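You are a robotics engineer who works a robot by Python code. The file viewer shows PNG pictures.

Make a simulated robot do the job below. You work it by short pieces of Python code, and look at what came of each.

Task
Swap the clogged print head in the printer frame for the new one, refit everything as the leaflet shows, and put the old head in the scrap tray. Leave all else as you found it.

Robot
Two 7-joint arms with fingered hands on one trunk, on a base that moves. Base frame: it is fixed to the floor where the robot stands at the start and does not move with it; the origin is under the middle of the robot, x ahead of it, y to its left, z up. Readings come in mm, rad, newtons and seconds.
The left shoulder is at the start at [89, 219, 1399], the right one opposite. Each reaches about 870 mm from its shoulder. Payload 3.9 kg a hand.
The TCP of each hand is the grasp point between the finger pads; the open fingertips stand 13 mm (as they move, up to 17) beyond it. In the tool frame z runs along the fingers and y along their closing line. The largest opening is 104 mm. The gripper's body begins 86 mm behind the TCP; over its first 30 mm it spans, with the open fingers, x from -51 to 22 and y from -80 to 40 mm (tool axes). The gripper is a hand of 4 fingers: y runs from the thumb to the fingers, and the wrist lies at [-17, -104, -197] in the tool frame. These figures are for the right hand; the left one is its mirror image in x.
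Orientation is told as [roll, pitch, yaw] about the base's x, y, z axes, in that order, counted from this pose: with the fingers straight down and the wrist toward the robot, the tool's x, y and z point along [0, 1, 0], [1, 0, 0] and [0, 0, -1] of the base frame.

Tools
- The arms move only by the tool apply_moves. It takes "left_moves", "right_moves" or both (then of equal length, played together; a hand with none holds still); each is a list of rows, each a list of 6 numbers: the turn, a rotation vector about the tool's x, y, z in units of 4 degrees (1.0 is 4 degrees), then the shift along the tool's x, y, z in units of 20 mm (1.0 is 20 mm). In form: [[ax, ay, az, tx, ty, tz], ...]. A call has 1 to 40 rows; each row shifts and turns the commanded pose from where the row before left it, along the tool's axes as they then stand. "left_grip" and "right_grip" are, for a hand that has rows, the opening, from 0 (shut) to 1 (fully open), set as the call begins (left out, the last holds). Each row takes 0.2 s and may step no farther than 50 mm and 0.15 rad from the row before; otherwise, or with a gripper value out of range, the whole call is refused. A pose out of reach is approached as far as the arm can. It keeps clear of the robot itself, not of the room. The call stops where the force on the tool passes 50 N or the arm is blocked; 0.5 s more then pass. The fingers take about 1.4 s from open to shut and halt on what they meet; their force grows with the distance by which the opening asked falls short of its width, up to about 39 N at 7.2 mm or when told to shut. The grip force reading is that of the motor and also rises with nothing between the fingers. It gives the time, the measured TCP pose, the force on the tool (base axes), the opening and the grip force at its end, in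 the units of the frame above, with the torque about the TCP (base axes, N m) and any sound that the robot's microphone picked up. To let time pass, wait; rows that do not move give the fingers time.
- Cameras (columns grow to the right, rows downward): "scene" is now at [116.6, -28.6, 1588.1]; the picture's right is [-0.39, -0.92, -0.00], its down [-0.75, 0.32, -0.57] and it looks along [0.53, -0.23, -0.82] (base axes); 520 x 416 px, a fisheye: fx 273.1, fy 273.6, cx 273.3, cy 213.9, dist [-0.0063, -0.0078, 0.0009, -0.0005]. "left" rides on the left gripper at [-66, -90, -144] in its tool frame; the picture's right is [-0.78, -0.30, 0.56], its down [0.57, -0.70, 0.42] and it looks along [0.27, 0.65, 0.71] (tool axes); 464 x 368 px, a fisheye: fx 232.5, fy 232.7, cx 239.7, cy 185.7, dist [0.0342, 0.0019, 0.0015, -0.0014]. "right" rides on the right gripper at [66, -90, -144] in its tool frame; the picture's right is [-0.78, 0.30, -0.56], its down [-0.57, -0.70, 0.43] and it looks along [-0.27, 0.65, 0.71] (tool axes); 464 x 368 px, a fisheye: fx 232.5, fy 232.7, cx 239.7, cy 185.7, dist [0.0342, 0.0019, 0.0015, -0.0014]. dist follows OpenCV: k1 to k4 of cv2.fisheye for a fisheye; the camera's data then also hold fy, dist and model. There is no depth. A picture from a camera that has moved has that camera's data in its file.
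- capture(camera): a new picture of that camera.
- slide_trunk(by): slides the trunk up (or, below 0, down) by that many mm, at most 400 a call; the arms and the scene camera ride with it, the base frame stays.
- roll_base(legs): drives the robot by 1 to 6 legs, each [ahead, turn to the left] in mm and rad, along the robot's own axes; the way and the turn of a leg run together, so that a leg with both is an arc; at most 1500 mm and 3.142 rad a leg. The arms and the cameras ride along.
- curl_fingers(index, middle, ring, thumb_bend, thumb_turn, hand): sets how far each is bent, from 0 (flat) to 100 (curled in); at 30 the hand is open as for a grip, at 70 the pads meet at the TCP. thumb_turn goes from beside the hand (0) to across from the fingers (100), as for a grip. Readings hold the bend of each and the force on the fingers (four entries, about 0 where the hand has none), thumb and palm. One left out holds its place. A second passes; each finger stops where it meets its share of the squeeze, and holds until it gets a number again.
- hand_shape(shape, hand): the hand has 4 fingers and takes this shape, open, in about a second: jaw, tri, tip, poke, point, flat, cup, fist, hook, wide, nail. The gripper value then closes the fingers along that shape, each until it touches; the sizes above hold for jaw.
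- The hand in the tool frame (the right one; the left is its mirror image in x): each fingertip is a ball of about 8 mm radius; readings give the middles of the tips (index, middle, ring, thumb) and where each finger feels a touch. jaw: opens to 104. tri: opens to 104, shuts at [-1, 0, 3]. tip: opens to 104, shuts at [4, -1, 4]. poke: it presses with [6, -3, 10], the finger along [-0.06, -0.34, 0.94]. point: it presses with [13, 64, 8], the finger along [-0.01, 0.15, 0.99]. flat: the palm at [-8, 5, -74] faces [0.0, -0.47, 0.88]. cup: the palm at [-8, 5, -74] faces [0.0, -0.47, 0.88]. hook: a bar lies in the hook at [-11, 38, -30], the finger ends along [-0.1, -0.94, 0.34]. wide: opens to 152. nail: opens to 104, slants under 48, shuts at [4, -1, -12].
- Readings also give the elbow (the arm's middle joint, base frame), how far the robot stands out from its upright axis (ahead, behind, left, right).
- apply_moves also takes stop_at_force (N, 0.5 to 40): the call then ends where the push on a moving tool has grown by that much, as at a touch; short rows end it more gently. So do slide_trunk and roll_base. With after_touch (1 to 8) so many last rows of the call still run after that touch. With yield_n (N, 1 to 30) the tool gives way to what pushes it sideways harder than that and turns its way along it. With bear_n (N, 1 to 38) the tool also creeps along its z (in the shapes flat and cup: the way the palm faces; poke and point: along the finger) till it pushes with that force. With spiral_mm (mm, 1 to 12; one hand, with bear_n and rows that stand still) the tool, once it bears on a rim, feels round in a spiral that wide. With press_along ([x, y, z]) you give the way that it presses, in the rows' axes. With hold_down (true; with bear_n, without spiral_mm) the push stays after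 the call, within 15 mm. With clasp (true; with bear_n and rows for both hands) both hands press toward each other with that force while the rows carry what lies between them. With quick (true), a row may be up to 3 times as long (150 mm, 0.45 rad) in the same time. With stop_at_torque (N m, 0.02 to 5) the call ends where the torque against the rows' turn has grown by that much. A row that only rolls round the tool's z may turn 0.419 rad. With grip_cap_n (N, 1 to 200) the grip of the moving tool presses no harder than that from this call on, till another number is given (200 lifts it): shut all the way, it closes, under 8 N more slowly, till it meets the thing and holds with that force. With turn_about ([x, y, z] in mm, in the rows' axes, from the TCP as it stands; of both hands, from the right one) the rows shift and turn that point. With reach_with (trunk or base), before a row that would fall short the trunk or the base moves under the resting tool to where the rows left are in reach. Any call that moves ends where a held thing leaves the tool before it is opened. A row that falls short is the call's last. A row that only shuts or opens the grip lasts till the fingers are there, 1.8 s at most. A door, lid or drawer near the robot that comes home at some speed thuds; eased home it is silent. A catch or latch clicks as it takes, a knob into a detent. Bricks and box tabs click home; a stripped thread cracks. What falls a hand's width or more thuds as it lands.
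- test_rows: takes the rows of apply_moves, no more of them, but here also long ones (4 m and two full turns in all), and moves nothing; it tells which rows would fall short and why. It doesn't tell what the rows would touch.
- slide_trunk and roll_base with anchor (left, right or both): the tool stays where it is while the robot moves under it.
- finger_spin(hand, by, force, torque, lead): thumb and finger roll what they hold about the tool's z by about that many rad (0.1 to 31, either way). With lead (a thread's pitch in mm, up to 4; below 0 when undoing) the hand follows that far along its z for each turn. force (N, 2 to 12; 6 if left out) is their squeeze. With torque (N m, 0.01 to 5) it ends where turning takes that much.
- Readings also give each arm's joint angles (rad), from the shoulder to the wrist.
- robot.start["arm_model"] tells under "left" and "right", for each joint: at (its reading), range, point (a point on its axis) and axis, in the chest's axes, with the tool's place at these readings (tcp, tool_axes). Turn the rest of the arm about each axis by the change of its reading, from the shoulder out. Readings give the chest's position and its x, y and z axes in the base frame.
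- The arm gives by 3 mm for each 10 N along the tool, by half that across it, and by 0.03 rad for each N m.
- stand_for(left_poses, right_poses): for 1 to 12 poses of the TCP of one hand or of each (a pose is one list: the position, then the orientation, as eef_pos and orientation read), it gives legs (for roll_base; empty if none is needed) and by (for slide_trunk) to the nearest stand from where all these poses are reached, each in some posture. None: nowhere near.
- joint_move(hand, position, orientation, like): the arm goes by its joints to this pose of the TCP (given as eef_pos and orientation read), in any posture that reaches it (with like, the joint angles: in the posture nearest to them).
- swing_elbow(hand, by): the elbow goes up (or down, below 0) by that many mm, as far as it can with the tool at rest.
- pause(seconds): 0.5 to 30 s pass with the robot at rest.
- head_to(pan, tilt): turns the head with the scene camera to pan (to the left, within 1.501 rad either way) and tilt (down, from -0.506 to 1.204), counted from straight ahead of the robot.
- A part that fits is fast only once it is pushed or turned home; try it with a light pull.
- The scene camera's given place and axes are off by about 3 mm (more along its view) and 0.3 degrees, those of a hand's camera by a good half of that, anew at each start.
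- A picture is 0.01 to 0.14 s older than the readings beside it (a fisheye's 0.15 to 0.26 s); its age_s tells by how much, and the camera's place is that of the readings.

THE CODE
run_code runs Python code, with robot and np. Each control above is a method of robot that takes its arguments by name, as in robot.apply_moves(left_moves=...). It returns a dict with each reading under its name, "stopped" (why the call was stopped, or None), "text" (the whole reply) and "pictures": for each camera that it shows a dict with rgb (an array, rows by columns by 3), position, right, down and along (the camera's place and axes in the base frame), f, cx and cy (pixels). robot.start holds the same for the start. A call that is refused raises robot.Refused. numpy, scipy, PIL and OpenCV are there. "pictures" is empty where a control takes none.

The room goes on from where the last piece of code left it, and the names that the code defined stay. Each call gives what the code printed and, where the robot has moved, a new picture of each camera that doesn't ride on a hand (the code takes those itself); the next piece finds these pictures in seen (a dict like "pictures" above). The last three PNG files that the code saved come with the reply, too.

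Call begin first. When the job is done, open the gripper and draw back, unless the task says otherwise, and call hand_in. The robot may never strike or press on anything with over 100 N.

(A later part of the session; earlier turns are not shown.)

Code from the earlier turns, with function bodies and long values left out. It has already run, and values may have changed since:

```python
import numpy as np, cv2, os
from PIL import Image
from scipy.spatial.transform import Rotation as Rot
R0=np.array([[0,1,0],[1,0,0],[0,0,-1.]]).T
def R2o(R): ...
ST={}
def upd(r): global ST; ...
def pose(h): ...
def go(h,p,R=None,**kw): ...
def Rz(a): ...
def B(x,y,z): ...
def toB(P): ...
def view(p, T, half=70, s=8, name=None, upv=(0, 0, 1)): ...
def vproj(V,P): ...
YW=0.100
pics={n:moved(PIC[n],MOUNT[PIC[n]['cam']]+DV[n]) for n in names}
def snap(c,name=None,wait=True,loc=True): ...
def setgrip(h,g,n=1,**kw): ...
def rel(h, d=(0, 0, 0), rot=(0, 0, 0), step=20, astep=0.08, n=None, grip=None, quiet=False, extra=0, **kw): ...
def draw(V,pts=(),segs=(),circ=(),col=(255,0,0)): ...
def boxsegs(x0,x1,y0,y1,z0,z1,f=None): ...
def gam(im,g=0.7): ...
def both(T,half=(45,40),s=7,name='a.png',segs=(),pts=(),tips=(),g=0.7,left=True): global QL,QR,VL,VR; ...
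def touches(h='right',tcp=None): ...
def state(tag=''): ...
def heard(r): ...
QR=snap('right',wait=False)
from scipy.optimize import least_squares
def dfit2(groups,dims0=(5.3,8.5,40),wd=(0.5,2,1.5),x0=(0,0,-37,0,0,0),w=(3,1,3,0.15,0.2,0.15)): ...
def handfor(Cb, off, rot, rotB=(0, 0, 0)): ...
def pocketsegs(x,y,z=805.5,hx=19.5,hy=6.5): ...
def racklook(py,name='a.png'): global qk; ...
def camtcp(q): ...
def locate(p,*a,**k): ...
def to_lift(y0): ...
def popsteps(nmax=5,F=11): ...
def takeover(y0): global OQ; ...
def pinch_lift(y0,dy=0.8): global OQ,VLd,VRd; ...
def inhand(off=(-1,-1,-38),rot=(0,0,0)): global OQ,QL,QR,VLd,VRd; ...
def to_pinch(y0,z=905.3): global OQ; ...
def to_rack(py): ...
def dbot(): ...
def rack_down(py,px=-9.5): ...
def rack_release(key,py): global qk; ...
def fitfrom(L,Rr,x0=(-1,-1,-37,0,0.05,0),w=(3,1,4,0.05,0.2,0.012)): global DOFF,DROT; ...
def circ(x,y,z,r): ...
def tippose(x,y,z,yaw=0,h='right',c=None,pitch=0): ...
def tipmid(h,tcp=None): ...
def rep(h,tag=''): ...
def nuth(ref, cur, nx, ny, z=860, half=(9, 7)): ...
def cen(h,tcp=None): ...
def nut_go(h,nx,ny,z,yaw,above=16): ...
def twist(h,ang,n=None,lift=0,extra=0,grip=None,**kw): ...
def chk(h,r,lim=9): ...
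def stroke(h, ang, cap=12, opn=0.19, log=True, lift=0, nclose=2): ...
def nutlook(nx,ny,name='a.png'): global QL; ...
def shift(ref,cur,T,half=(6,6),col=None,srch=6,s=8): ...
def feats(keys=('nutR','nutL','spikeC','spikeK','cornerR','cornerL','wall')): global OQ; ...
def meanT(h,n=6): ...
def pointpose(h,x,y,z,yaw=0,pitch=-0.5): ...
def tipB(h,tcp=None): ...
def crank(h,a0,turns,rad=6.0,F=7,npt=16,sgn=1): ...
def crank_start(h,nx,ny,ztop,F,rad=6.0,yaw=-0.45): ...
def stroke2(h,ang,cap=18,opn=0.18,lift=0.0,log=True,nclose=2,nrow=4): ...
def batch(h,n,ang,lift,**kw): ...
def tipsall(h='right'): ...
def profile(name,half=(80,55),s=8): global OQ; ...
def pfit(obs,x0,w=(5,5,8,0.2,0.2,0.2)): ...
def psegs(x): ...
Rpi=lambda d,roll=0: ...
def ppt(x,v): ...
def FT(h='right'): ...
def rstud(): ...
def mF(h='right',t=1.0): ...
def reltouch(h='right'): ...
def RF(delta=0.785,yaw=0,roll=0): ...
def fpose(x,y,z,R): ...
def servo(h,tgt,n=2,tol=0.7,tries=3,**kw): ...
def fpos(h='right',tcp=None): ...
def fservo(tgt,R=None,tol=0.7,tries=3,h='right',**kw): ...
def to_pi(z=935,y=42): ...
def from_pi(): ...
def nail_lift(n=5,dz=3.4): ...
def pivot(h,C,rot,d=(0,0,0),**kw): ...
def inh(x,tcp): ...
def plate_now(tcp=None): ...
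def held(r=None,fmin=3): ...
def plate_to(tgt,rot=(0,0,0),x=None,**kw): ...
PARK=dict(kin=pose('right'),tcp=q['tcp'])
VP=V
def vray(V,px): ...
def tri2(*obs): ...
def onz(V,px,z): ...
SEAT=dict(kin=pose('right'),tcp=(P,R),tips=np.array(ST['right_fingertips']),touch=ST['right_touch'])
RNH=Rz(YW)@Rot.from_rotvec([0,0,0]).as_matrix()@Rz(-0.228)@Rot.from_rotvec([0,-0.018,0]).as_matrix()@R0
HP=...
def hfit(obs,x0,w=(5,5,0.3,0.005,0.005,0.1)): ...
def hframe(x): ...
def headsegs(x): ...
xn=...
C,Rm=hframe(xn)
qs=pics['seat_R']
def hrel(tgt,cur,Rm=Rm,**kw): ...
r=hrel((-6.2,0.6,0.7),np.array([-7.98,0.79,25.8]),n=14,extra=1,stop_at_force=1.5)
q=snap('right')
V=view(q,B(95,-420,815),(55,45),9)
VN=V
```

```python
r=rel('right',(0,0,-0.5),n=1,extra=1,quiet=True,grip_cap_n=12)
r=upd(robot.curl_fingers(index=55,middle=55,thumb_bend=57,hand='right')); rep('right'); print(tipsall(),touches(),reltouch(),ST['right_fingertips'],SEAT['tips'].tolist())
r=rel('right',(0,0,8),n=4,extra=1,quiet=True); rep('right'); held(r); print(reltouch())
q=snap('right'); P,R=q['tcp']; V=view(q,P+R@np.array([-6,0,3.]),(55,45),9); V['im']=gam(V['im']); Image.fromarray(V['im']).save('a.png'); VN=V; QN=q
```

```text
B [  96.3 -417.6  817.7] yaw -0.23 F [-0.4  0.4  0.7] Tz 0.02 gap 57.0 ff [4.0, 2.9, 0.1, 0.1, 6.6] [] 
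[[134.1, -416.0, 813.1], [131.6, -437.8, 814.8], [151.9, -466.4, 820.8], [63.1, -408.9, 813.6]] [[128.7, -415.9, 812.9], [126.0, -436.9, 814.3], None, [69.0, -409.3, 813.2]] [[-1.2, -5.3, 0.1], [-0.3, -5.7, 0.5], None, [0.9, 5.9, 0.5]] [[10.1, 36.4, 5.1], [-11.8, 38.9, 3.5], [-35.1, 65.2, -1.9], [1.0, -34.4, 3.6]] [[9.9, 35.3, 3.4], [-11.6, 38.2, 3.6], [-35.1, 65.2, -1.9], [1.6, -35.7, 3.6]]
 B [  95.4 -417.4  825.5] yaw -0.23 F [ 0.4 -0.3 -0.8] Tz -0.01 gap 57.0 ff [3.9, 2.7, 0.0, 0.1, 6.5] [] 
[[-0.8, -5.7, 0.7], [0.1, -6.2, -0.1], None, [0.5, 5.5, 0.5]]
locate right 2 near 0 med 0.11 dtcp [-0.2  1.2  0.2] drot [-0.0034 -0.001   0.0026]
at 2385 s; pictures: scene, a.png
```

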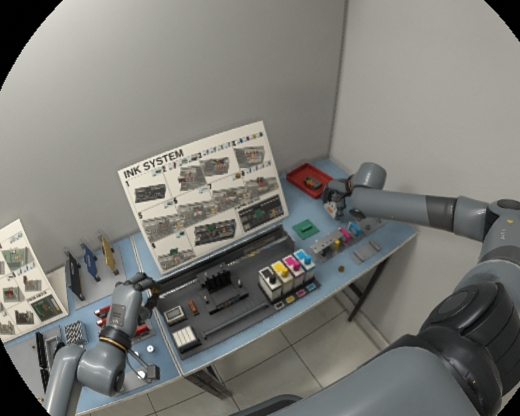

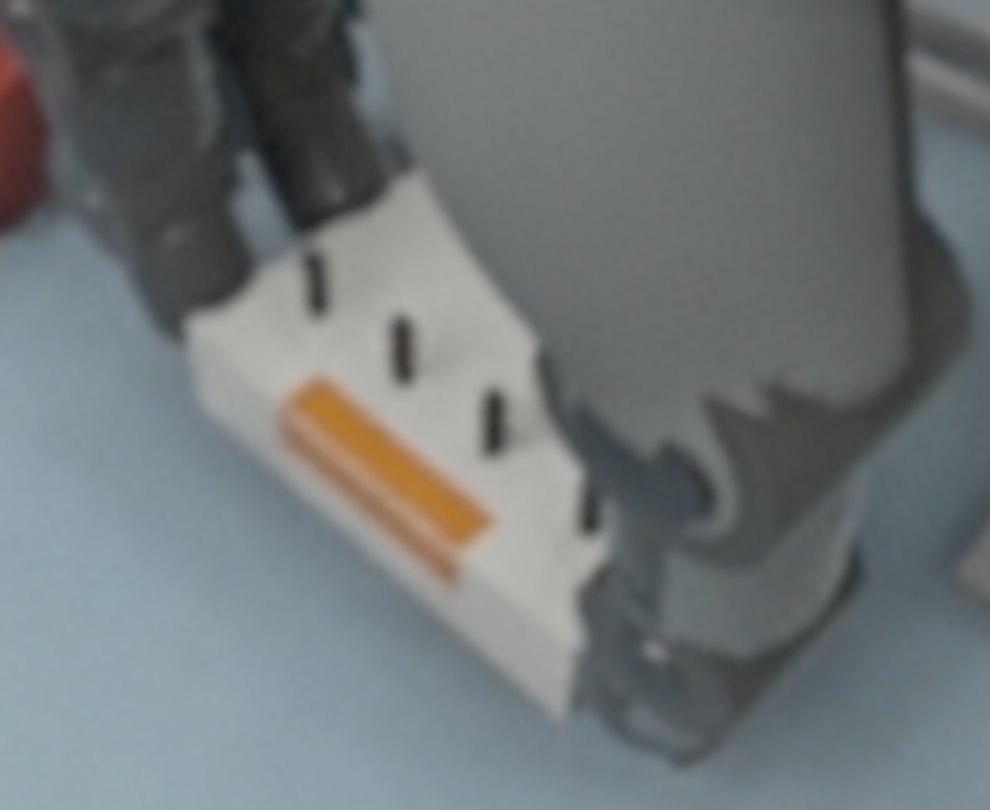

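```python
x0=xn.copy(); x0[2]+=7.8
xh=hfit([(VN,{'FL':(185,322),'BL':(419,167),'FRb':(567,722),'K':(316,284),'Y':(402,350),'M':(493,423),'oL':(320,374),'oR':(496,521)})],x0,w=(3,3,0.7,0.015,0.015,0.05))
C,Rm=hframe(xh); P,R=QN['tcp']; HOFF,HROT=R.T@(C-P),R.T@Rm; print('tcp in head',(Rm.T@(P-C)).round(2))
def head_now(tcp=None):
    P,R=tcp or pose('right'); M=Rz(-YW)@R@HROT; yaw=np.arctan2(M[1,0],M[0,0]); rv=Rot.from_matrix(M@Rz(-yaw)).as_rotvec(); return np.r_[toB(P+R@HOFF),rv[:2],yaw]
def hand_for_head(x):
    C,Rm=hframe(np.array(x,float)); R=Rm@HROT.T; return C-R@HOFF,R
r=rel('right',(0,0,155),step=12,quiet=True); held(r)
r=upd(robot.slide_trunk(by=88,anchor='both')); print(r['stopped'],ST['chest position']); held()
r=go('right',B(20,-150,980),Rz(YW+0.8)@R0,step=15,astep=0.06,quiet=True,stop_at_force=5); held(r)
r=go('right',*hand_for_head((-10,0,965,0,0,0)),step=15,astep=0.06,quiet=True,stop_at_force=5); held(r)
r=go('right',*hand_for_head((-6,0,885,0,0,0)),step=8,quiet=True,stop_at_force=2.5); held(r); rep('right'); rep('left')
OQ=snap('left')
P,R=both(B(0,0,862),half=(60,45),s=7,segs=headsegs(head_now())); print(head_now().round(3),head_now((P,R)).round(3))
```

```text
head [  97.04 -422.3   824.37] [-0.008  0.002 -1.68 ] res [ 0.1  0.2 -0.2 -0.1 -0.2  0.6 -0.  -0.  -0.1  0.1 -0.2  0.   0.2 -0.5  0.5 -0.5]
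tcp in head [-5.88 -0.89  0.1 ]
None [100.4, -0.4, 1289.6]
 B [-11.7  -0.7 885.8] yaw 1.45 F [-0.  -0.3 -1. ] Tz -0.02 gap 57.0 ff [3.8, 2.5, 0.0, 0.2, 6.5] [] 
 B [ 35.  142.3 916.8] yaw -0.53 F [-0.3  0.2 -0.4] Tz 0.0 gap 5.8 ff [4.6, 4.6, 0.0, 0.1, 6.7] [] 
locate left 33 near 1 med 0.06 dtcp [ 0.4 -1.3  1.1] drot [0.0025 0.0008 0.0002]
locate right 3 near 1 med 0.14 dtcp [-1.8  1.3  1.1] drot [ 0.0032 -0.0006 -0.0035]
vis tcp B [-12.06  -0.5  886.39] ori [-0.006  -0.0204  1.4524]
[ -5.753   0.084 886.138  -0.001  -0.007   0.001] [ -6.175   0.372 886.338   0.003  -0.007  -0.003]
at 2413 s; pictures: scene, a.png
```

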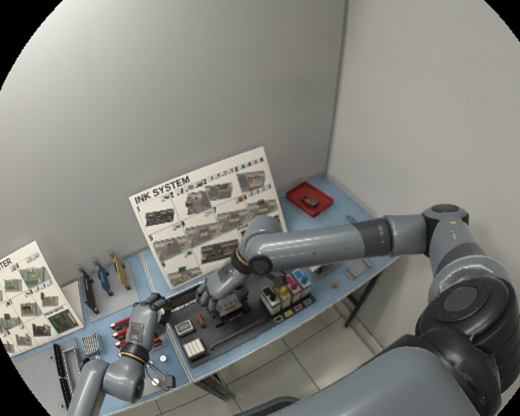

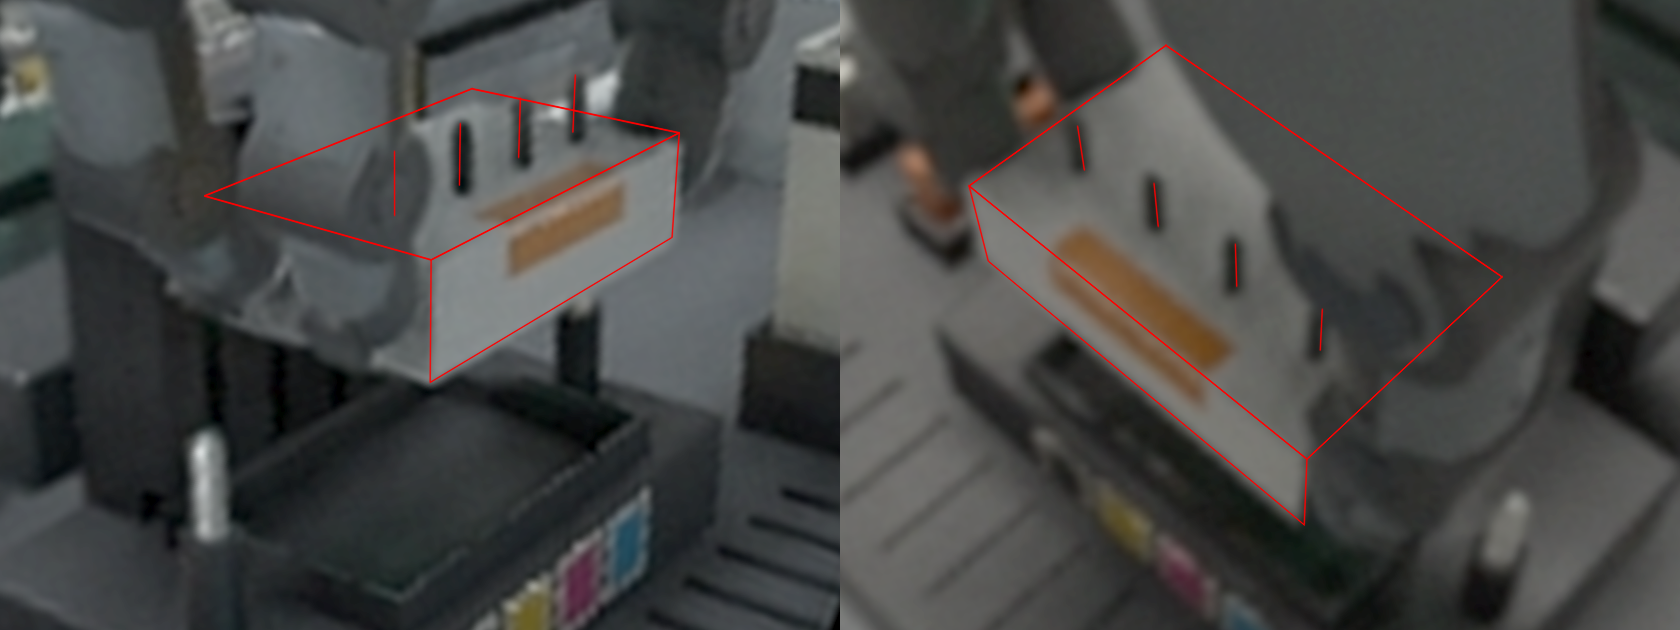

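```python
x=head_now((P,R))
r=rel('right',(0.0-x[0],-0.4-x[1],-2),rot=(0,0.005,0),n=3,quiet=True,stop_at_force=2); held(r)
r=rel('right',(0,0,-26),n=13,extra=1,quiet=True,stop_at_force=1.5); print(r['stopped']); rep('right')
P,R=both(B(0,0,845),half=(60,42),s=7,segs=headsegs(head_now())); x=head_now((P,R)); print(head_now().round(3),x.round(3))
```

```text
None
 B [ -4.5  -1.8 858. ] yaw 1.45 F [-0.3  0.2 -0.7] Tz 0.02 gap 57.0 ff [3.8, 2.5, 0.0, 0.0, 6.5] [] 
locate right 2 near 1 med 0.02 dtcp [-2.4  0.6  0.7] drot [-0.0001 -0.0002 -0.0022]
vis tcp B [ -6.04  -0.86 858.12] ori [ 0.0048 -0.0111  1.4513]
[  1.291  -0.829 858.07   -0.003   0.005  -0.   ] [ -0.158   0.006 857.991  -0.005   0.005  -0.004]
at 2417 s; pictures: scene, a.png
```

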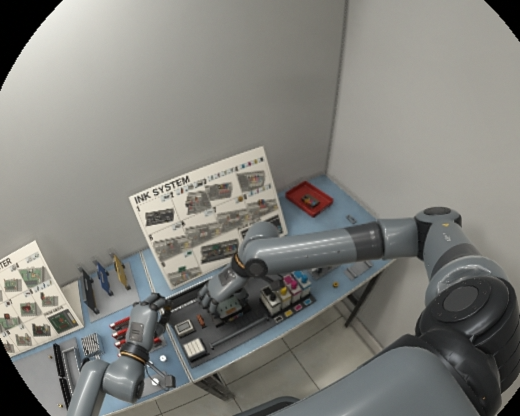

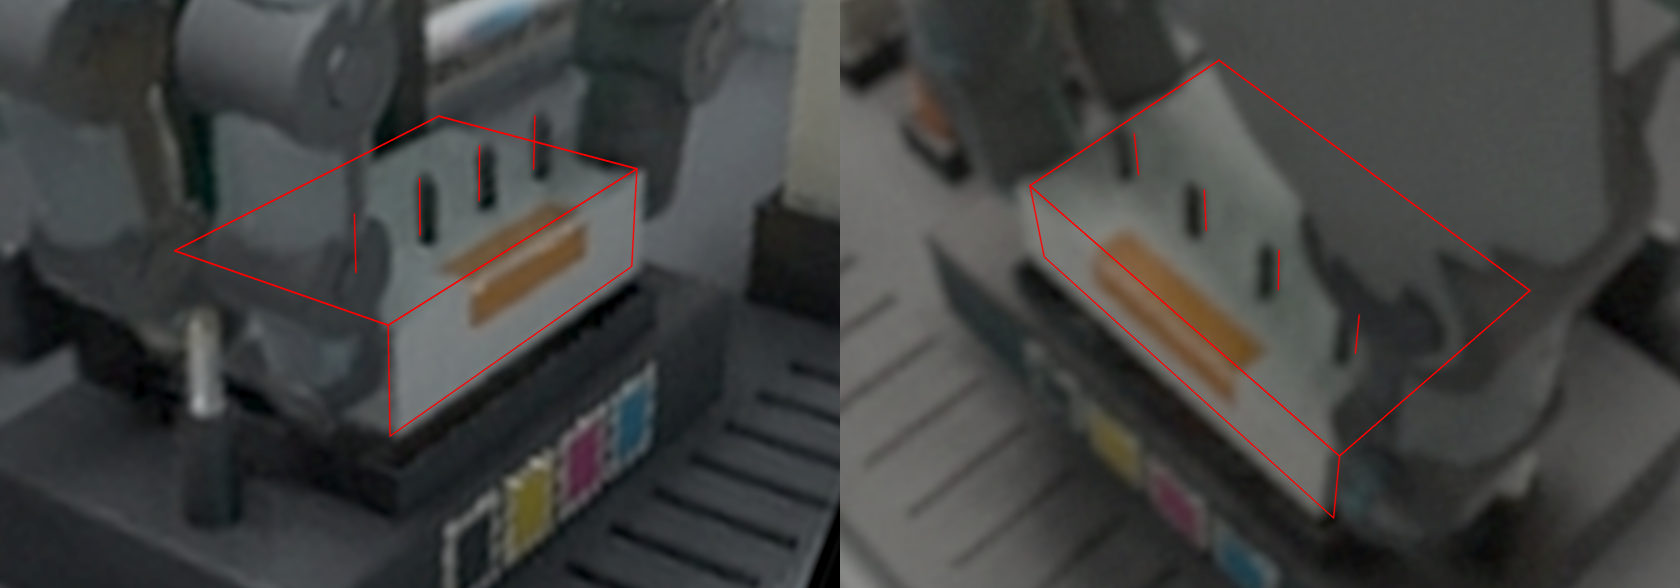

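```python
r=rel('right',(0.2,-0.3,-13),n=13,quiet=True,stop_at_force=3); print(r['stopped'],heard(r)); rep('right')
P,R=both(B(0,0,845),half=(60,42),s=7,segs=headsegs(np.array([0,-0.5,847.6,0,0,0]))); x=head_now((P,R)); print(head_now().round(3),x.round(3))
```

```text
stopped in row 13 (right hand): the force on the tool changed by as much as was asked; the commanded pose now lies on the row's line, as far along as the tool got []
 B [ -4.6  -2.6 847.9] yaw 1.45 F [0.3 0.2 1. ] Tz -0.01 gap 57.0 ff [4.0, 3.5, 0.0, 0.0, 6.9] [] stopped in row 13 (right hand): the force on the tool changed by as much as was asked; the commanded pose now lies on the row's line, as far along as the tool got
locate: too few 1
vis tcp B [ -5.24  -1.41 848.66] ori [ 0.0044 -0.0105  1.4547]
[  1.301  -1.734 847.77   -0.003   0.005  -0.   ] [  0.642  -0.522 848.527  -0.005   0.004  -0.001]
at 2421 s; pictures: scene, a.png
```

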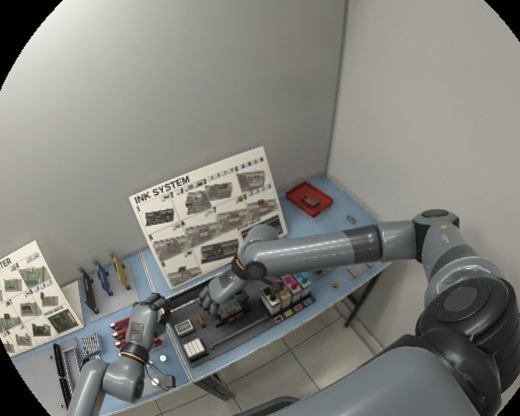

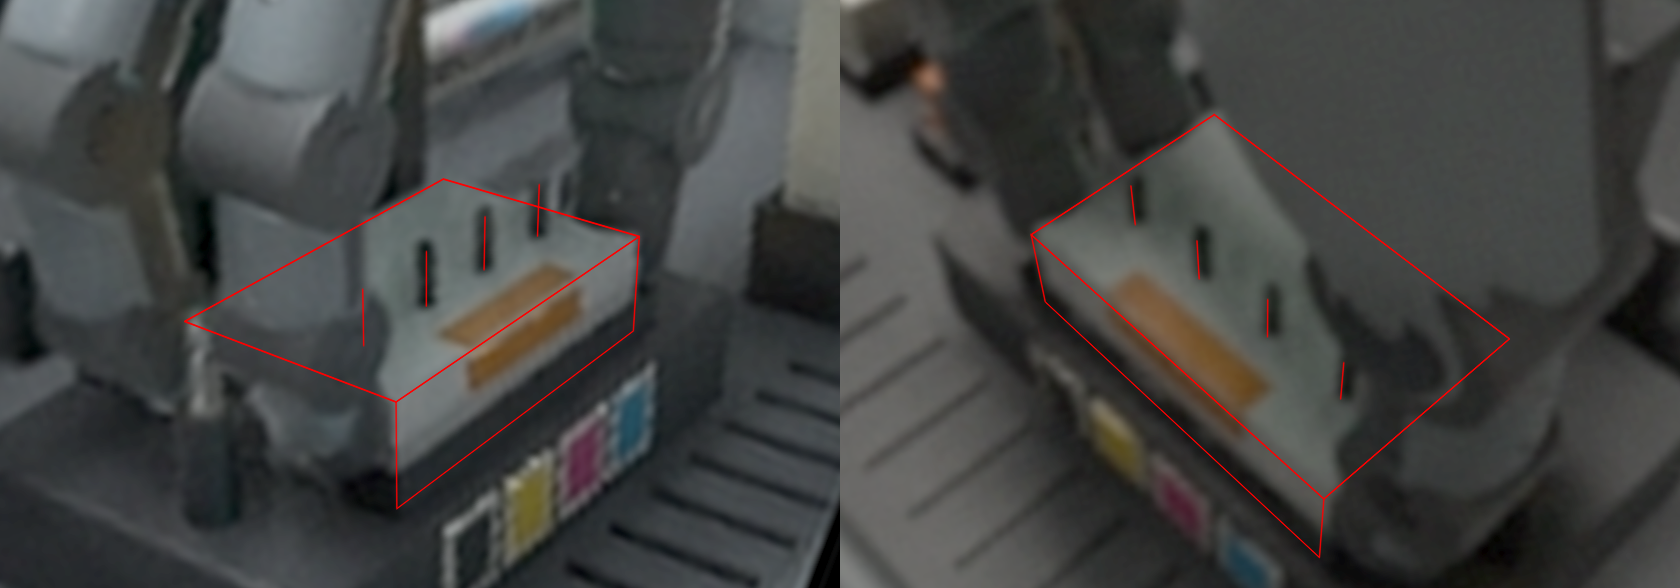

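```python
r=upd(robot.curl_fingers(index=45.5,middle=43,thumb_bend=44,hand='right')); rep('right'); print(heard(r))
r=rel('right',(0,0,30),step=4,quiet=True,stop_at_force=3); print(r['stopped']); rep('right')
r=rel('right',(-5,0,85),step=15,quiet=True,stop_at_force=4); print(r['stopped'])
r=go('right',B(30,-40,965),Rz(YW)@R0,quiet=True,stop_at_force=5); print(r['stopped'])
P,R=both(B(0,0,845),half=(60,42),s=7,segs=headsegs(np.array([0,-0.5,847.6,0,0,0]))); pics['new_R']=QR; pics['new_L']=QL
Image.fromarray(np.hstack([gam(view(q,B(0,0,845),(60,42),7)['im']) for q in (pics['old_L'],QL)])).save('b.png')
```

```text
B [ -4.1  -0.9 848.1] yaw 1.45 F [0.7 0.8 0.1] Tz -0.05 gap 69.5 ff [0.0, 2.1, 0.1, 0.0, 0.3] [] 
[]
None
 B [ -5.2  -1.8 877.2] yaw 1.45 F [-0.6  0.2  0.9] Tz 0.0 gap 68.2 ff [0.0, 0.0, 0.0, 0.0, 0.0] [] 
None
None
locate right 42 near 3 med 0.17 dtcp [ 0.3 -0.6 -0.2] drot [-0.0014 -0.0003 -0.0022]
vis tcp B [ 29.13 -40.18 964.4 ] ori [-0.0005  0.0022 -0.0034]
at 2432 s; pictures: scene, a.png, b.png
```

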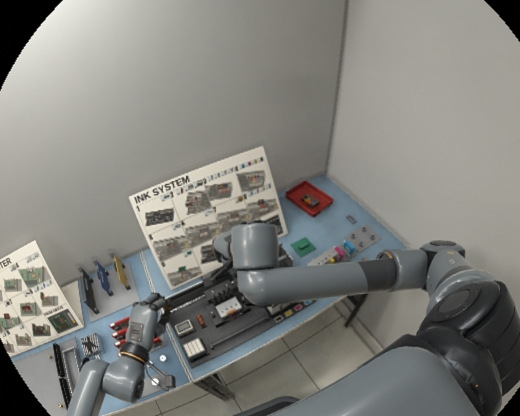

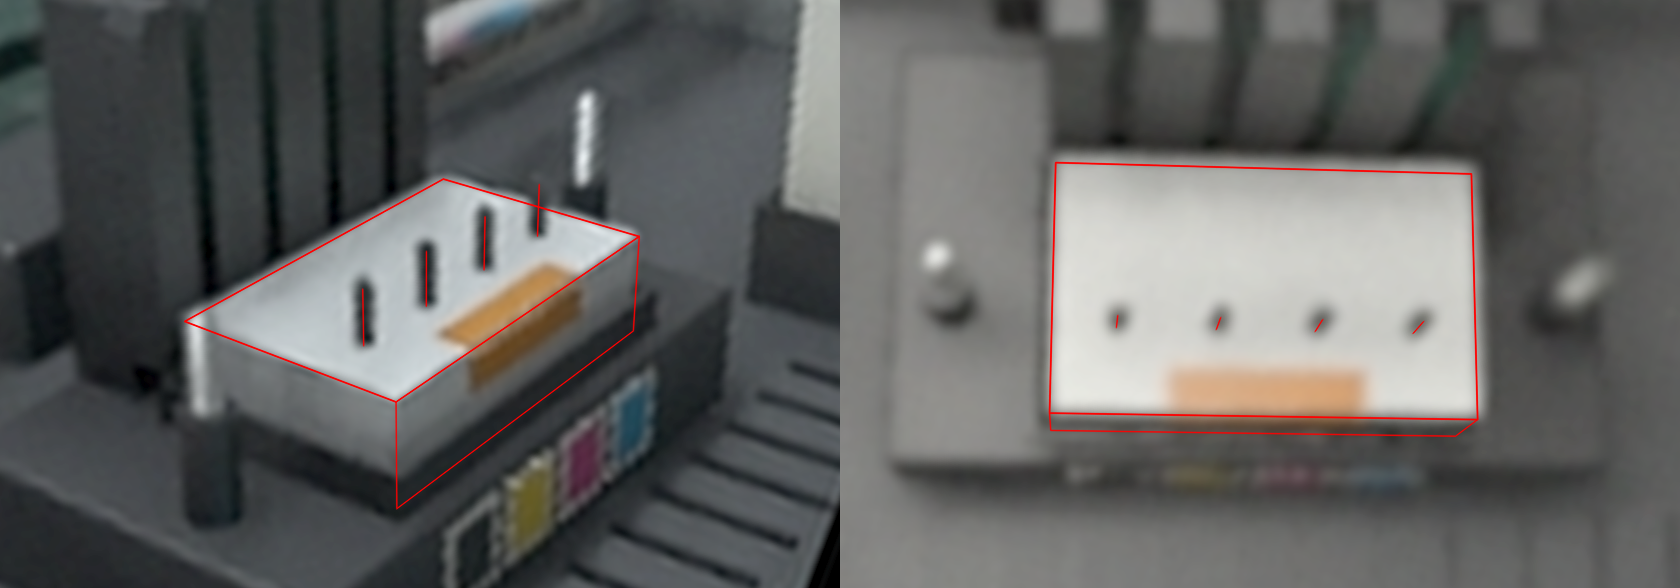

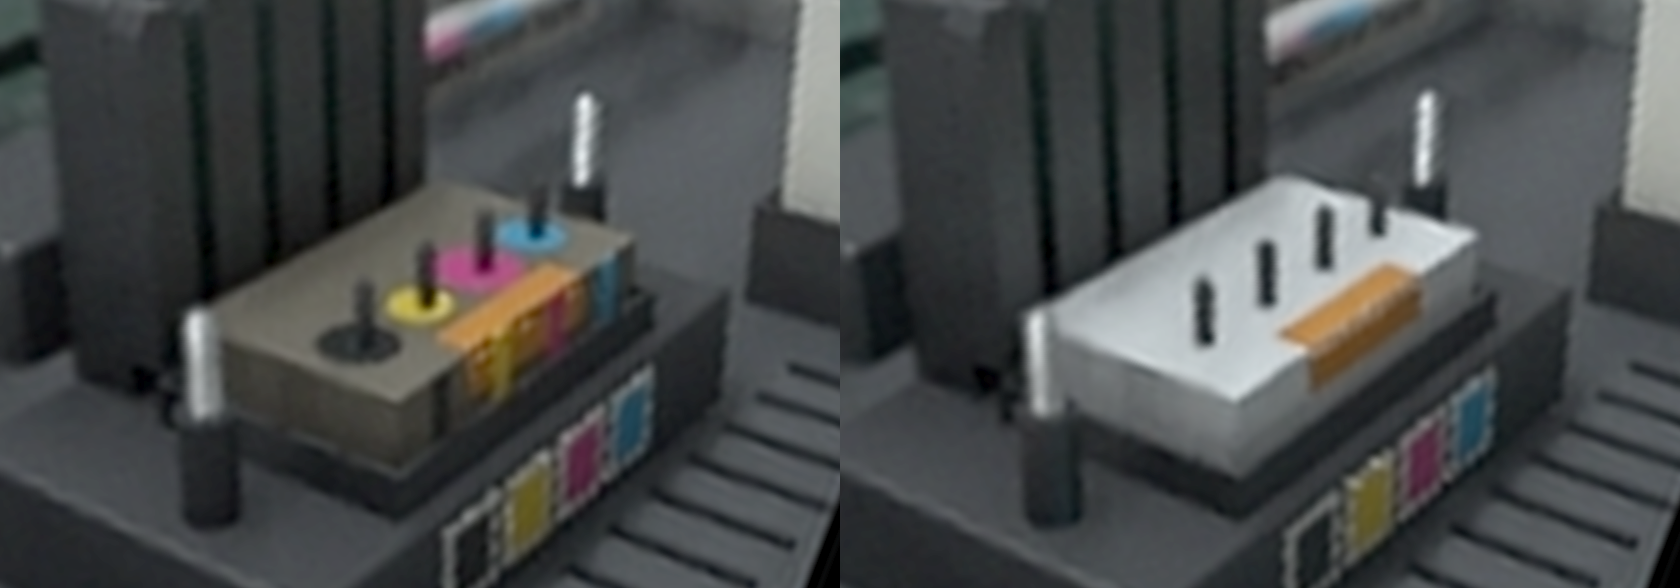

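```python
r=go('right',B(30,-330,965),Rz(YW)@R0,quiet=True,stop_at_force=5); print(r['stopped'])
q=snap('right')
xk=pfit([(VP,{'BL':(233,271),'FL':(240,472),'FR':(957,430),'BR':(947,245),'hL':(288,367),'sK':(462,400),'sY':(560,397),'sM':(656,392),'sC':(753,387),'hR':(906,338)})],[-6,-306,846.8,0,0,0.07],w=(5,5,0.3,0.005,0.005,0.2))
V=view(q,B(-10,-300,845),(80,55),6); V['im']=gam(V['im']); draw(V,segs=psegs(xk)[0],pts=psegs(xk)[1]); Image.fromarray(V['im']).save('b.png')
r=upd(robot.hand_shape(shape='tri',hand='right')); r=setgrip('right',0.3,n=3,grip_cap_n=10)
r=upd(robot.curl_fingers(index=79.5,middle=78.3,thumb_bend=54,hand='right')); print(ST['right_fingertips'])
RK=Rz(YW)@Rz(xk[5]+0.01)@Rz(-YW)@PARK['kin'][1]; print(R2o(RK))
NAIL=np.array([6.5,-14,-3.7])
def nailpose(v,R=RK): return B(*ppt(xk,v))-R@NAIL,R
Pn,_=nailpose((-9,43.5,0.3)); print(toB(Pn),toB(PARK['kin'][0]))
r=go('right',Pn+Rz(YW)@[-30,0,110],RK,quiet=True,stop_at_force=5); print(r['stopped'])
r=go('right',Pn+Rz(YW)@[-25,0,4],RK,step=10,quiet=True,stop_at_force=2); print(r['stopped']); rep('right'); print(tipsall())
q=snap('right'); P,R=q['tcp']; print(toB(P))
V=view(q,B(-20,-280,845),(60,45),8); V['im']=gam(V['im']); draw(V,segs=psegs(xk)[0],pts=[P+R@NAIL]); Image.fromarray(V['im']).save('a.png')
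```

```text
None
locate right 42 near 1 med 0.17 dtcp [-0.4  0.1  0.3] drot [-0.0037  0.0003 -0.0028]
plate [  -5.55 -306.25  846.74] [ 0.    -0.001  0.076] res [-0.2 -0.1  0.1 -0.1  0.9  0.4 -0.7 -0.1 -0.1  0.1 -0.1  0.  -0.  -0.2  0.1 -0.2 -0.2 -0.1  0.2  0.2]
[[6.9, 4.5, 0.3], [-10.5, 5.7, -2.7], [-30.2, -7.5, -54.3], [-0.4, -28.9, 2.8]]
[ 0.265      -1.129      -0.13145986]
[  -8.55065233 -271.2292787   857.50113812] [ -12.61100066 -270.96475398  856.1       ]
None
None
 B [ -31.6 -272.1  859.8] yaw -0.23 F [ 0.6 -0.1  0.4] Tz -0.01 gap 12.1 ff [0.0, 0.1, 0.0, 0.0, 0.0] [] 
[[-46.9, -266.0, 856.5], [-44.0, -282.8, 857.8], [-83.7, -304.5, 872.2], [-41.8, -270.0, 829.8]]
locate right 17 near 0 med 0.09 dtcp [ 0.6 -0.4  1.1] drot [ 0.0029  0.004  -0.    ]
[ -30.48587834 -273.3233694   862.81298731]
at 2458 s; pictures: scene, b.png, a.png
```

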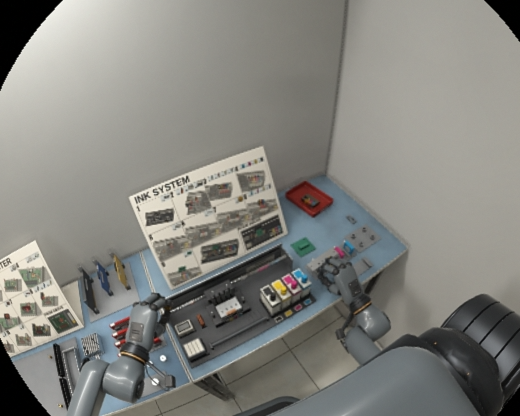

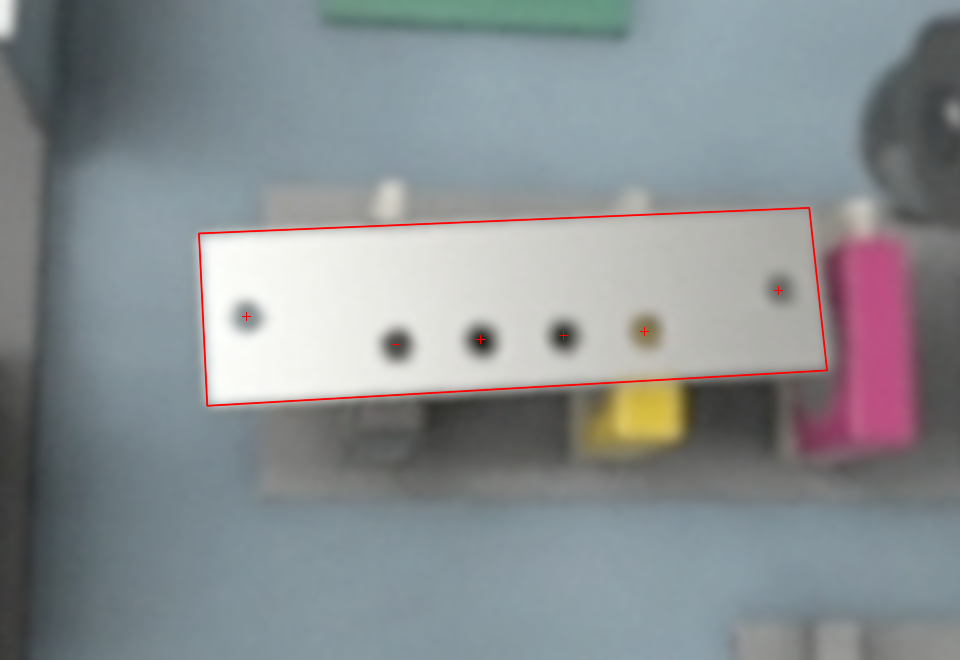

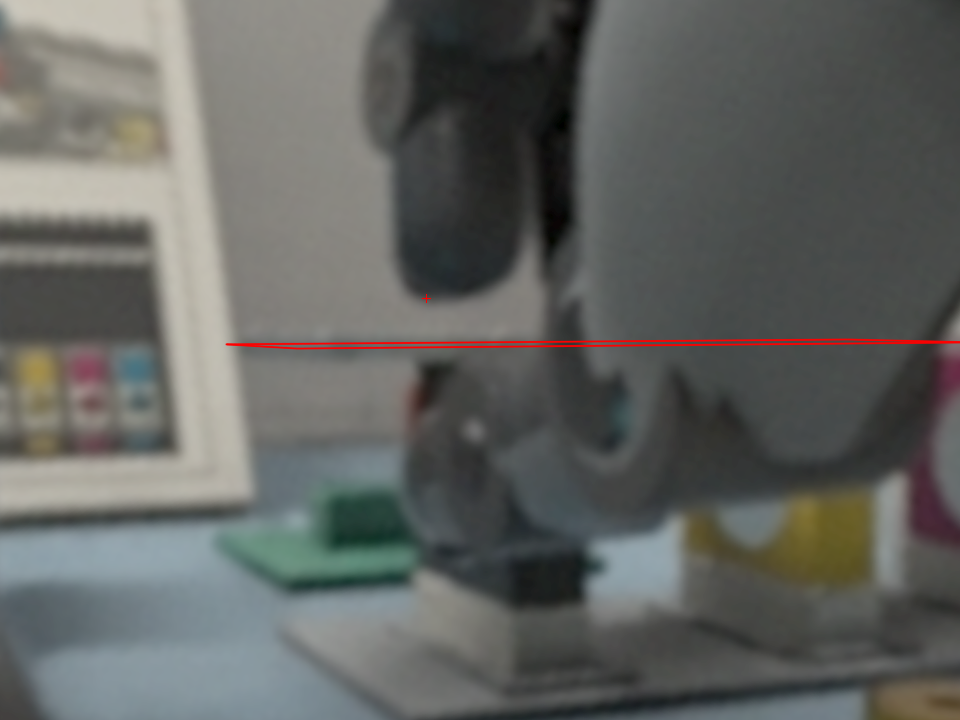

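```python
print(ST['right_fingertips'])
d=toB(Pn)-toB(P)+[0,1.5,2.3]; print(d)
r=rel('right',(0,d[1],d[2]),n=3,extra=1,quiet=True,stop_at_force=1.5)
r=rel('right',(d[0],0,0),n=11,extra=1,quiet=True,stop_at_force=1.5); print(r['stopped']); rep('right'); print(tipsall())
q=snap('right'); P,R=q['tcp']; print(toB(P),'nail',toB(P+R@NAIL),'edge',ppt(xk,(-14.2,43.5,0)))
V=view(q,B(-20,-280,845),(60,45),8); V['im']=gam(V['im']); draw(V,segs=psegs(xk)[0],pts=[P+R@NAIL]); Image.fromarray(V['im']).save('a.png')
```

```text
[[5.8, -10.0, -12.2], [-10.7, -5.9, -11.0], [-30.2, -7.5, -54.3], [-1.2, -31.5, 3.3]]
[21.93522601  3.5940907  -3.01184919]
None
 B [ -10.8 -268.5  858.9] yaw -0.22 F [ 0.1 -0.7  0.4] Tz 0.0 gap 12.1 ff [0.0, 0.1, 0.0, 0.0, 0.0] [] 
[[-26.1, -262.5, 855.7], [-23.1, -279.3, 857.0], [-62.7, -301.1, 871.5], [-21.1, -266.5, 829.0]]
locate right 13 near 0 med 0.15 dtcp [0.4 0.1 2. ] drot [ 0.0016  0.003  -0.0004]
[  -8.691017   -269.72998097  860.5025161 ] nail [ -18.03970835 -262.12375035  850.17356525] edge [ -23.  -263.9  846.7]
at 2463 s; pictures: scene, a.png
```

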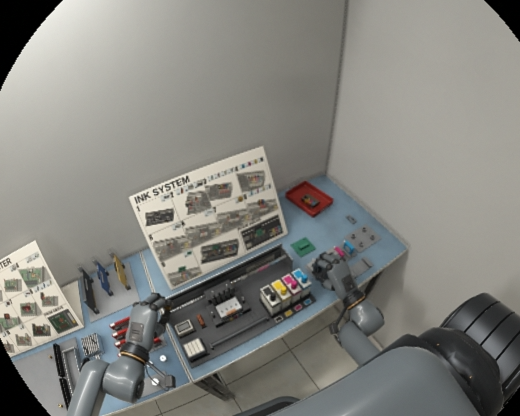

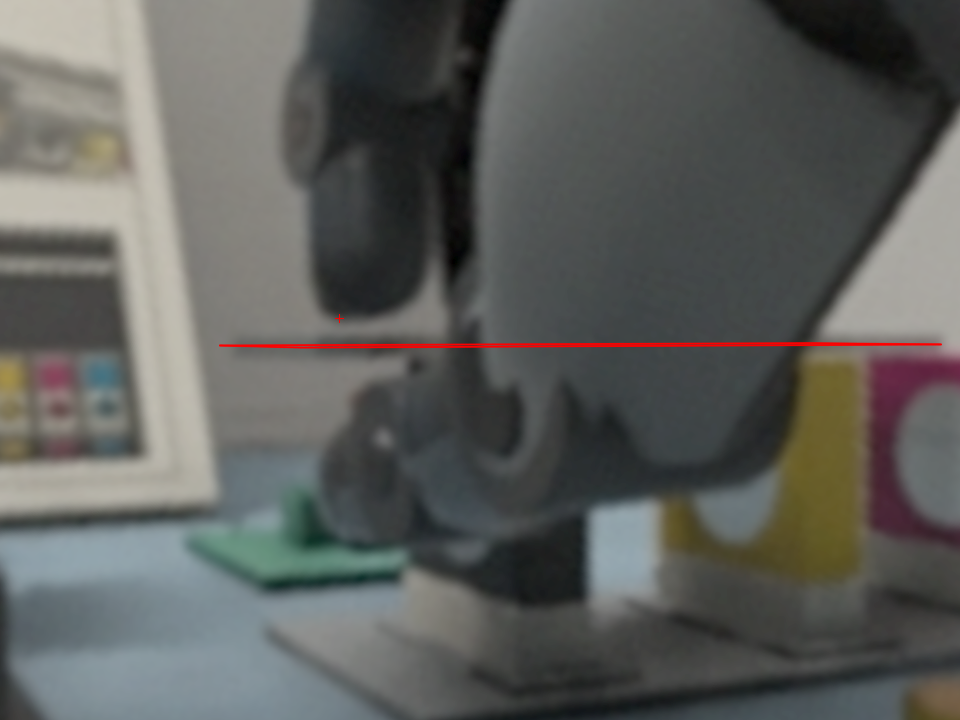

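```python
import inspect
state('now')
print(tipsall())
sg,pt=psegs(xk)
P,R=both(B(-15,-265,847),(45,40),7,segs=sg,pts=pt,tips=(0,1,3))
print(toB(P+R@NAIL))
print(toB(pose('left')[0]))
```

```text
right B [ -10.9 -268.5  858.9] ori [ 0.263 -1.122 -0.224] F [-0.   0.5  0. ] T [-0.02  0.01  0.03] gap 12.1 gf 0.0 ff [0.0, 0.0, 0.1, 0.0, 0.0, 0.0] stop: None
     now touch [None, [8.9, -280.2, 892.8], None, None] tips [5.8, -10.0, -12.2] [-1.2, -31.5, 3.3] [79.0, 78.0, 95.0, 60.0, 100.0]
[[-26.2, -262.5, 855.7], [-23.2, -279.3, 857.0], [-62.8, -301.1, 871.5], [-21.2, -266.5, 829.0]]
locate right 13 near 0 med 0.13 dtcp [0.6 0.1 2. ] drot [ 0.0015  0.0025 -0.0004]
vis tcp B [  -8.57 -269.7   860.49] ori [ 0.2647 -1.1227 -0.2272]
tips B [[-23.9, -263.7, 857.2], [-20.9, -280.4, 858.6], [-18.9, -267.6, 830.6]]
[ -17.91175179 -262.0956541   850.1516752 ]
[ 34.88972566 142.35797828 916.9       ]
at 2464 s; pictures: scene, a.png
```

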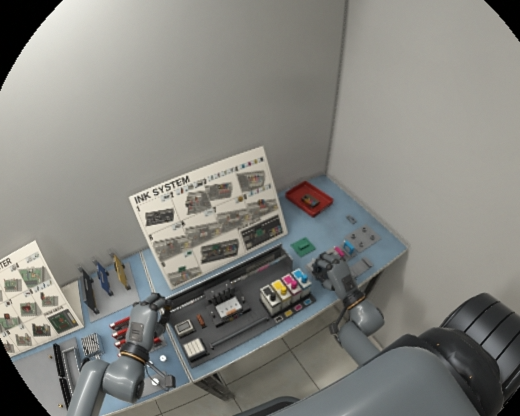

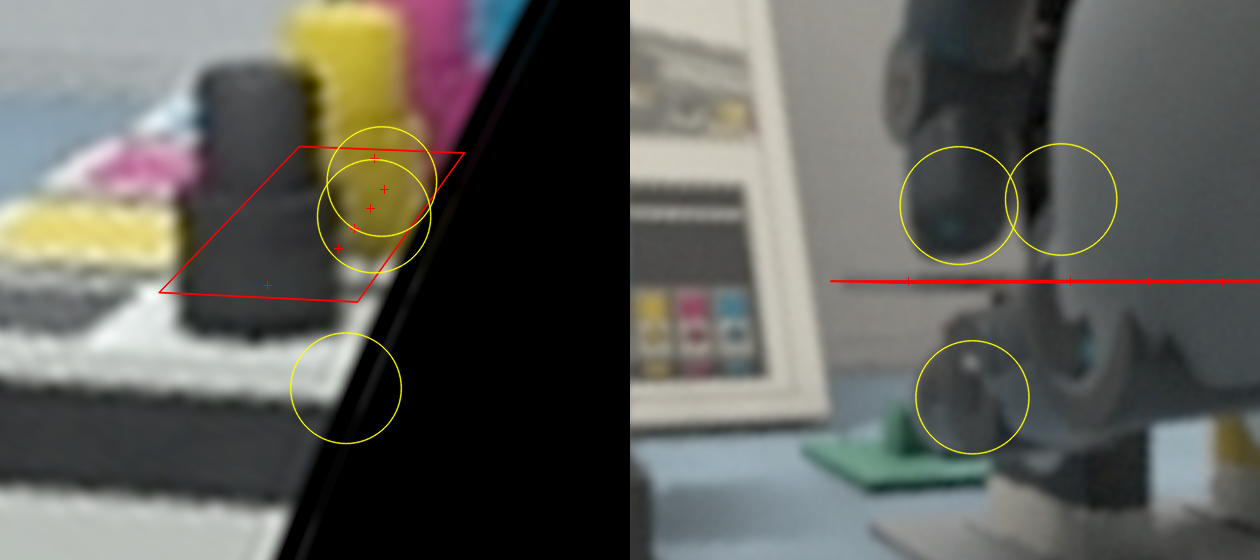

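```python
r=rel('right',(0.3,0,-2.0),n=3,extra=2,stop_at_force=1.5)
state('low')
P,R=both(B(-15,-265,847),(30,28),10,segs=sg,pts=pt,tips=(0,1,3),left=False)
print(toB(P+R@NAIL))
```

```text
right B [  -9.8 -270.6  857.4] ori [ 0.263 -1.122 -0.224] F [0.5 0.7 0.8] T [-0.   -0.02  0.02] gap 12.1 gf 0.0 ff [0.0, 0.0, 0.0, 0.0, 0.1, 0.0] stop: stopped in row 4 (right hand): the force on the tool changed by as much as was asked; the commanded pose now lies on the row's line, as far along as the tool got
   >> right joints allow a turn about the tool's z of: [0.698, -3.84]
   >> stopped in row 4 (right hand): the force on the tool changed by as much as was asked; the commanded pose now lies on the row's line, as far along as the tool got
right B [  -9.8 -270.6  857.5] ori [ 0.263 -1.122 -0.224] F [ 0.4  0.3 -0.5] T [0.02 0.04 0.02] gap 12.1 gf 0.6 ff [0.0, 0.1, 0.1, 0.0, 0.1, 0.1] stop: None
     low touch [None, [10.0, -282.3, 891.4], None, None] tips [5.8, -10.0, -12.2] [-1.2, -31.5, 3.3] [79.0, 78.0, 95.0, 60.0, 100.0]
locate right 13 near 0 med 0.11 dtcp [ 0.2 -0.3  2. ] drot [ 0.002   0.0004 -0.0027]
vis tcp B [  -8.59 -269.68  859.29] ori [ 0.2635 -1.1232 -0.2273]
tips B [[-23.9, -263.6, 856.0], [-21.8, -280.3, 856.4], [-18.9, -267.6, 829.4]]
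[ -17.9156571  -262.06826442  848.9488859 ]
at 2466 s; pictures: scene, a.png
```

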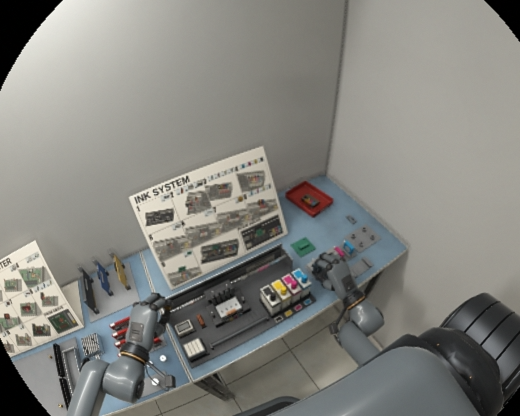

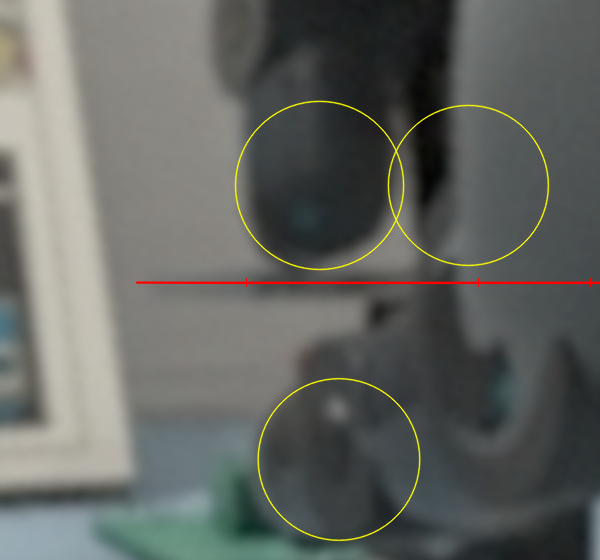

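```python
r=rel('right',(0.0,0,-0.9),n=2,extra=2)
state('low')
P,R=both(B(-15,-265,847),(30,28),10,segs=(),pts=(),tips=(),left=False)
print(toB(P+R@NAIL))
```

```text
right B [  -9.8 -270.4  857. ] ori [ 0.263 -1.122 -0.224] F [-0.5 -0.3  0. ] T [0.   0.03 0.  ] gap 12.2 gf 0.7 ff [0.7, 0.4, 0.0, 0.1, 0.0, 0.1] stop: None
   >> right joints allow a turn about the tool's z of: [0.698, -3.84]
right B [  -9.8 -270.3  857.1] ori [ 0.263 -1.122 -0.224] F [ 0.3 -0.3  0.2] T [-0.03  0.02 -0.01] gap 12.1 gf 0.8 ff [0.9, 0.1, 0.1, 0.0, 0.1, 0.0] stop: None
     low touch [[-20.2, -268.1, 846.8], None, None, None] tips [5.8, -10.0, -12.2] [-1.2, -31.5, 3.3] [79.0, 79.0, 95.0, 60.0, 100.0]
locate right 12 near 0 med 0.14 dtcp [ 1.1 -0.2  1.9] drot [0.0029 0.0029 0.0001]
vis tcp B [  -8.9  -269.69  858.67] ori [ 0.2655 -1.1213 -0.2285]
[ -18.25326501 -262.07521326  848.35480263]
at 2468 s; pictures: scene, a.png
```

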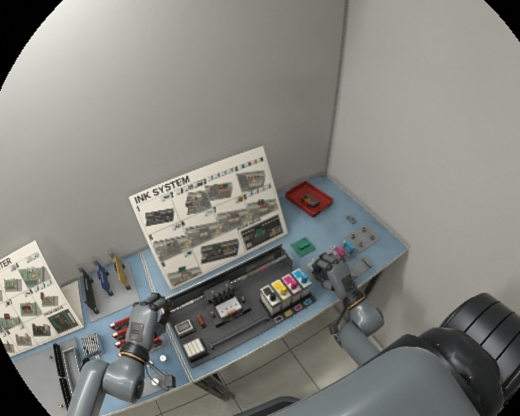

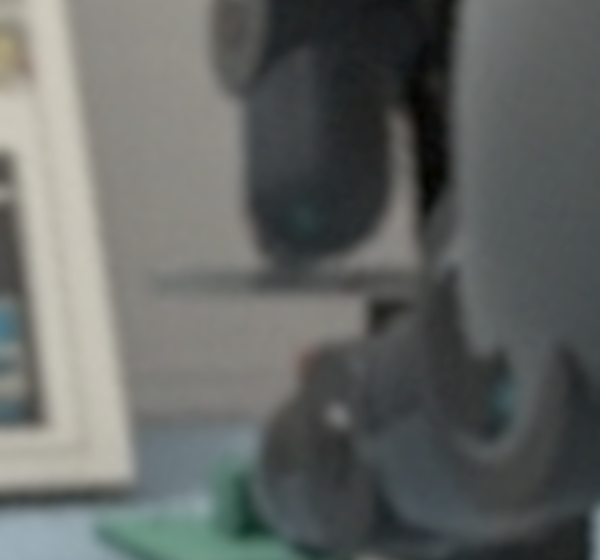

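```python
r=upd(robot.curl_fingers(thumb_bend=74,hand='right'))
rep('right');state('closed');print(reltouch())
P,R=both(B(-15,-265,847),(30,28),10,segs=(),pts=(),tips=(),left=False)
```

```text
B [ -11.2 -269.2  856. ] yaw -0.22 F [ 0.7 -0.4  0.6] Tz 0.01 gap 4.3 ff [5.9, 0.0, 0.0, 0.0, 5.6] [] 
right B [ -11.1 -269.2  856. ] ori [ 0.264 -1.124 -0.224] F [0.5 0.  0.4] T [ 0.02 -0.01  0.  ] gap 4.3 gf 5.4 ff [5.9, 0.0, 0.1, 0.1, 5.6, 0.1] stop: None
     closed touch [[-18.1, -264.9, 846.5], None, None, [-19.2, -265.8, 843.8]] tips [6.0, -8.5, -8.9] [0.7, -20.3, 3.8] [78.0, 78.0, 95.0, 70.0, 100.0]
[[-2.7, -3.4, 6.8], None, None, [1.4, 5.6, -5.8]]
locate right 12 near 0 med 0.13 dtcp [ 1.5 -0.   2. ] drot [ 0.0025  0.0023 -0.0005]
vis tcp B [  -8.39 -269.57  858.91] ori [ 0.2657 -1.1227 -0.2291]
at 2471 s; pictures: scene, a.png
```

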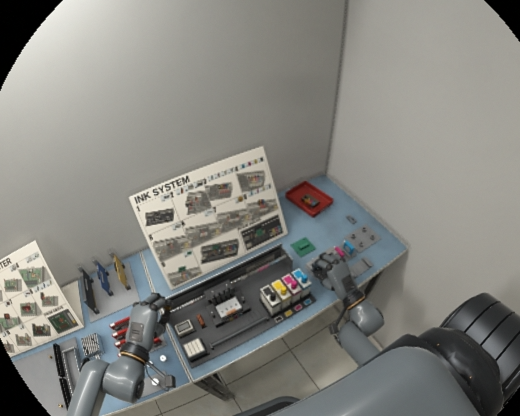

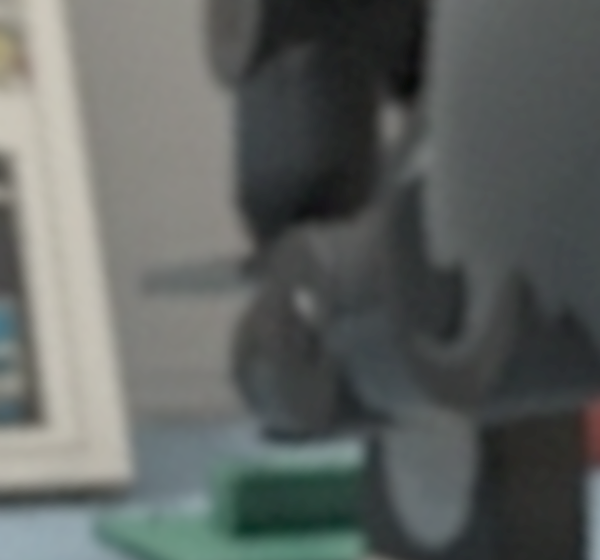

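```python
r=rel('right',(0,0,8),n=5,extra=1,quiet=True); held(r); state('up8'); print(reltouch())
P,R=both(B(-15,-275,852),(45,40),7,segs=(),pts=(),tips=(),left=False)
q=snap('scene') if False else None
```

```text
right B [ -11.2 -270.6  865.1] ori [ 0.264 -1.122 -0.224] F [ 0.7  0.  -0.3] T [ 0.05  0.   -0.01] gap 3.4 gf 5.2 ff [4.5, 0.0, 0.0, 0.0, 5.0, 0.0] stop: None
     up8 touch [[-18.3, -262.1, 856.0], None, None, [-17.0, -266.3, 852.2]] tips [6.7, -6.5, -9.6] [1.1, -18.8, 4.3] [78.0, 78.0, 95.0, 70.0, 100.0]
[[0.8, -5.5, 7.5], None, None, [1.8, 4.3, -3.9]]
locate right 16 near 1 med 0.15 dtcp [0.8 0.8 1.5] drot [ 0.0017  0.0044 -0.0053]
vis tcp B [ -10.6  -268.5   866.99] ori [ 0.2677 -1.1205 -0.2353]
at 2473 s; pictures: scene, a.png
```

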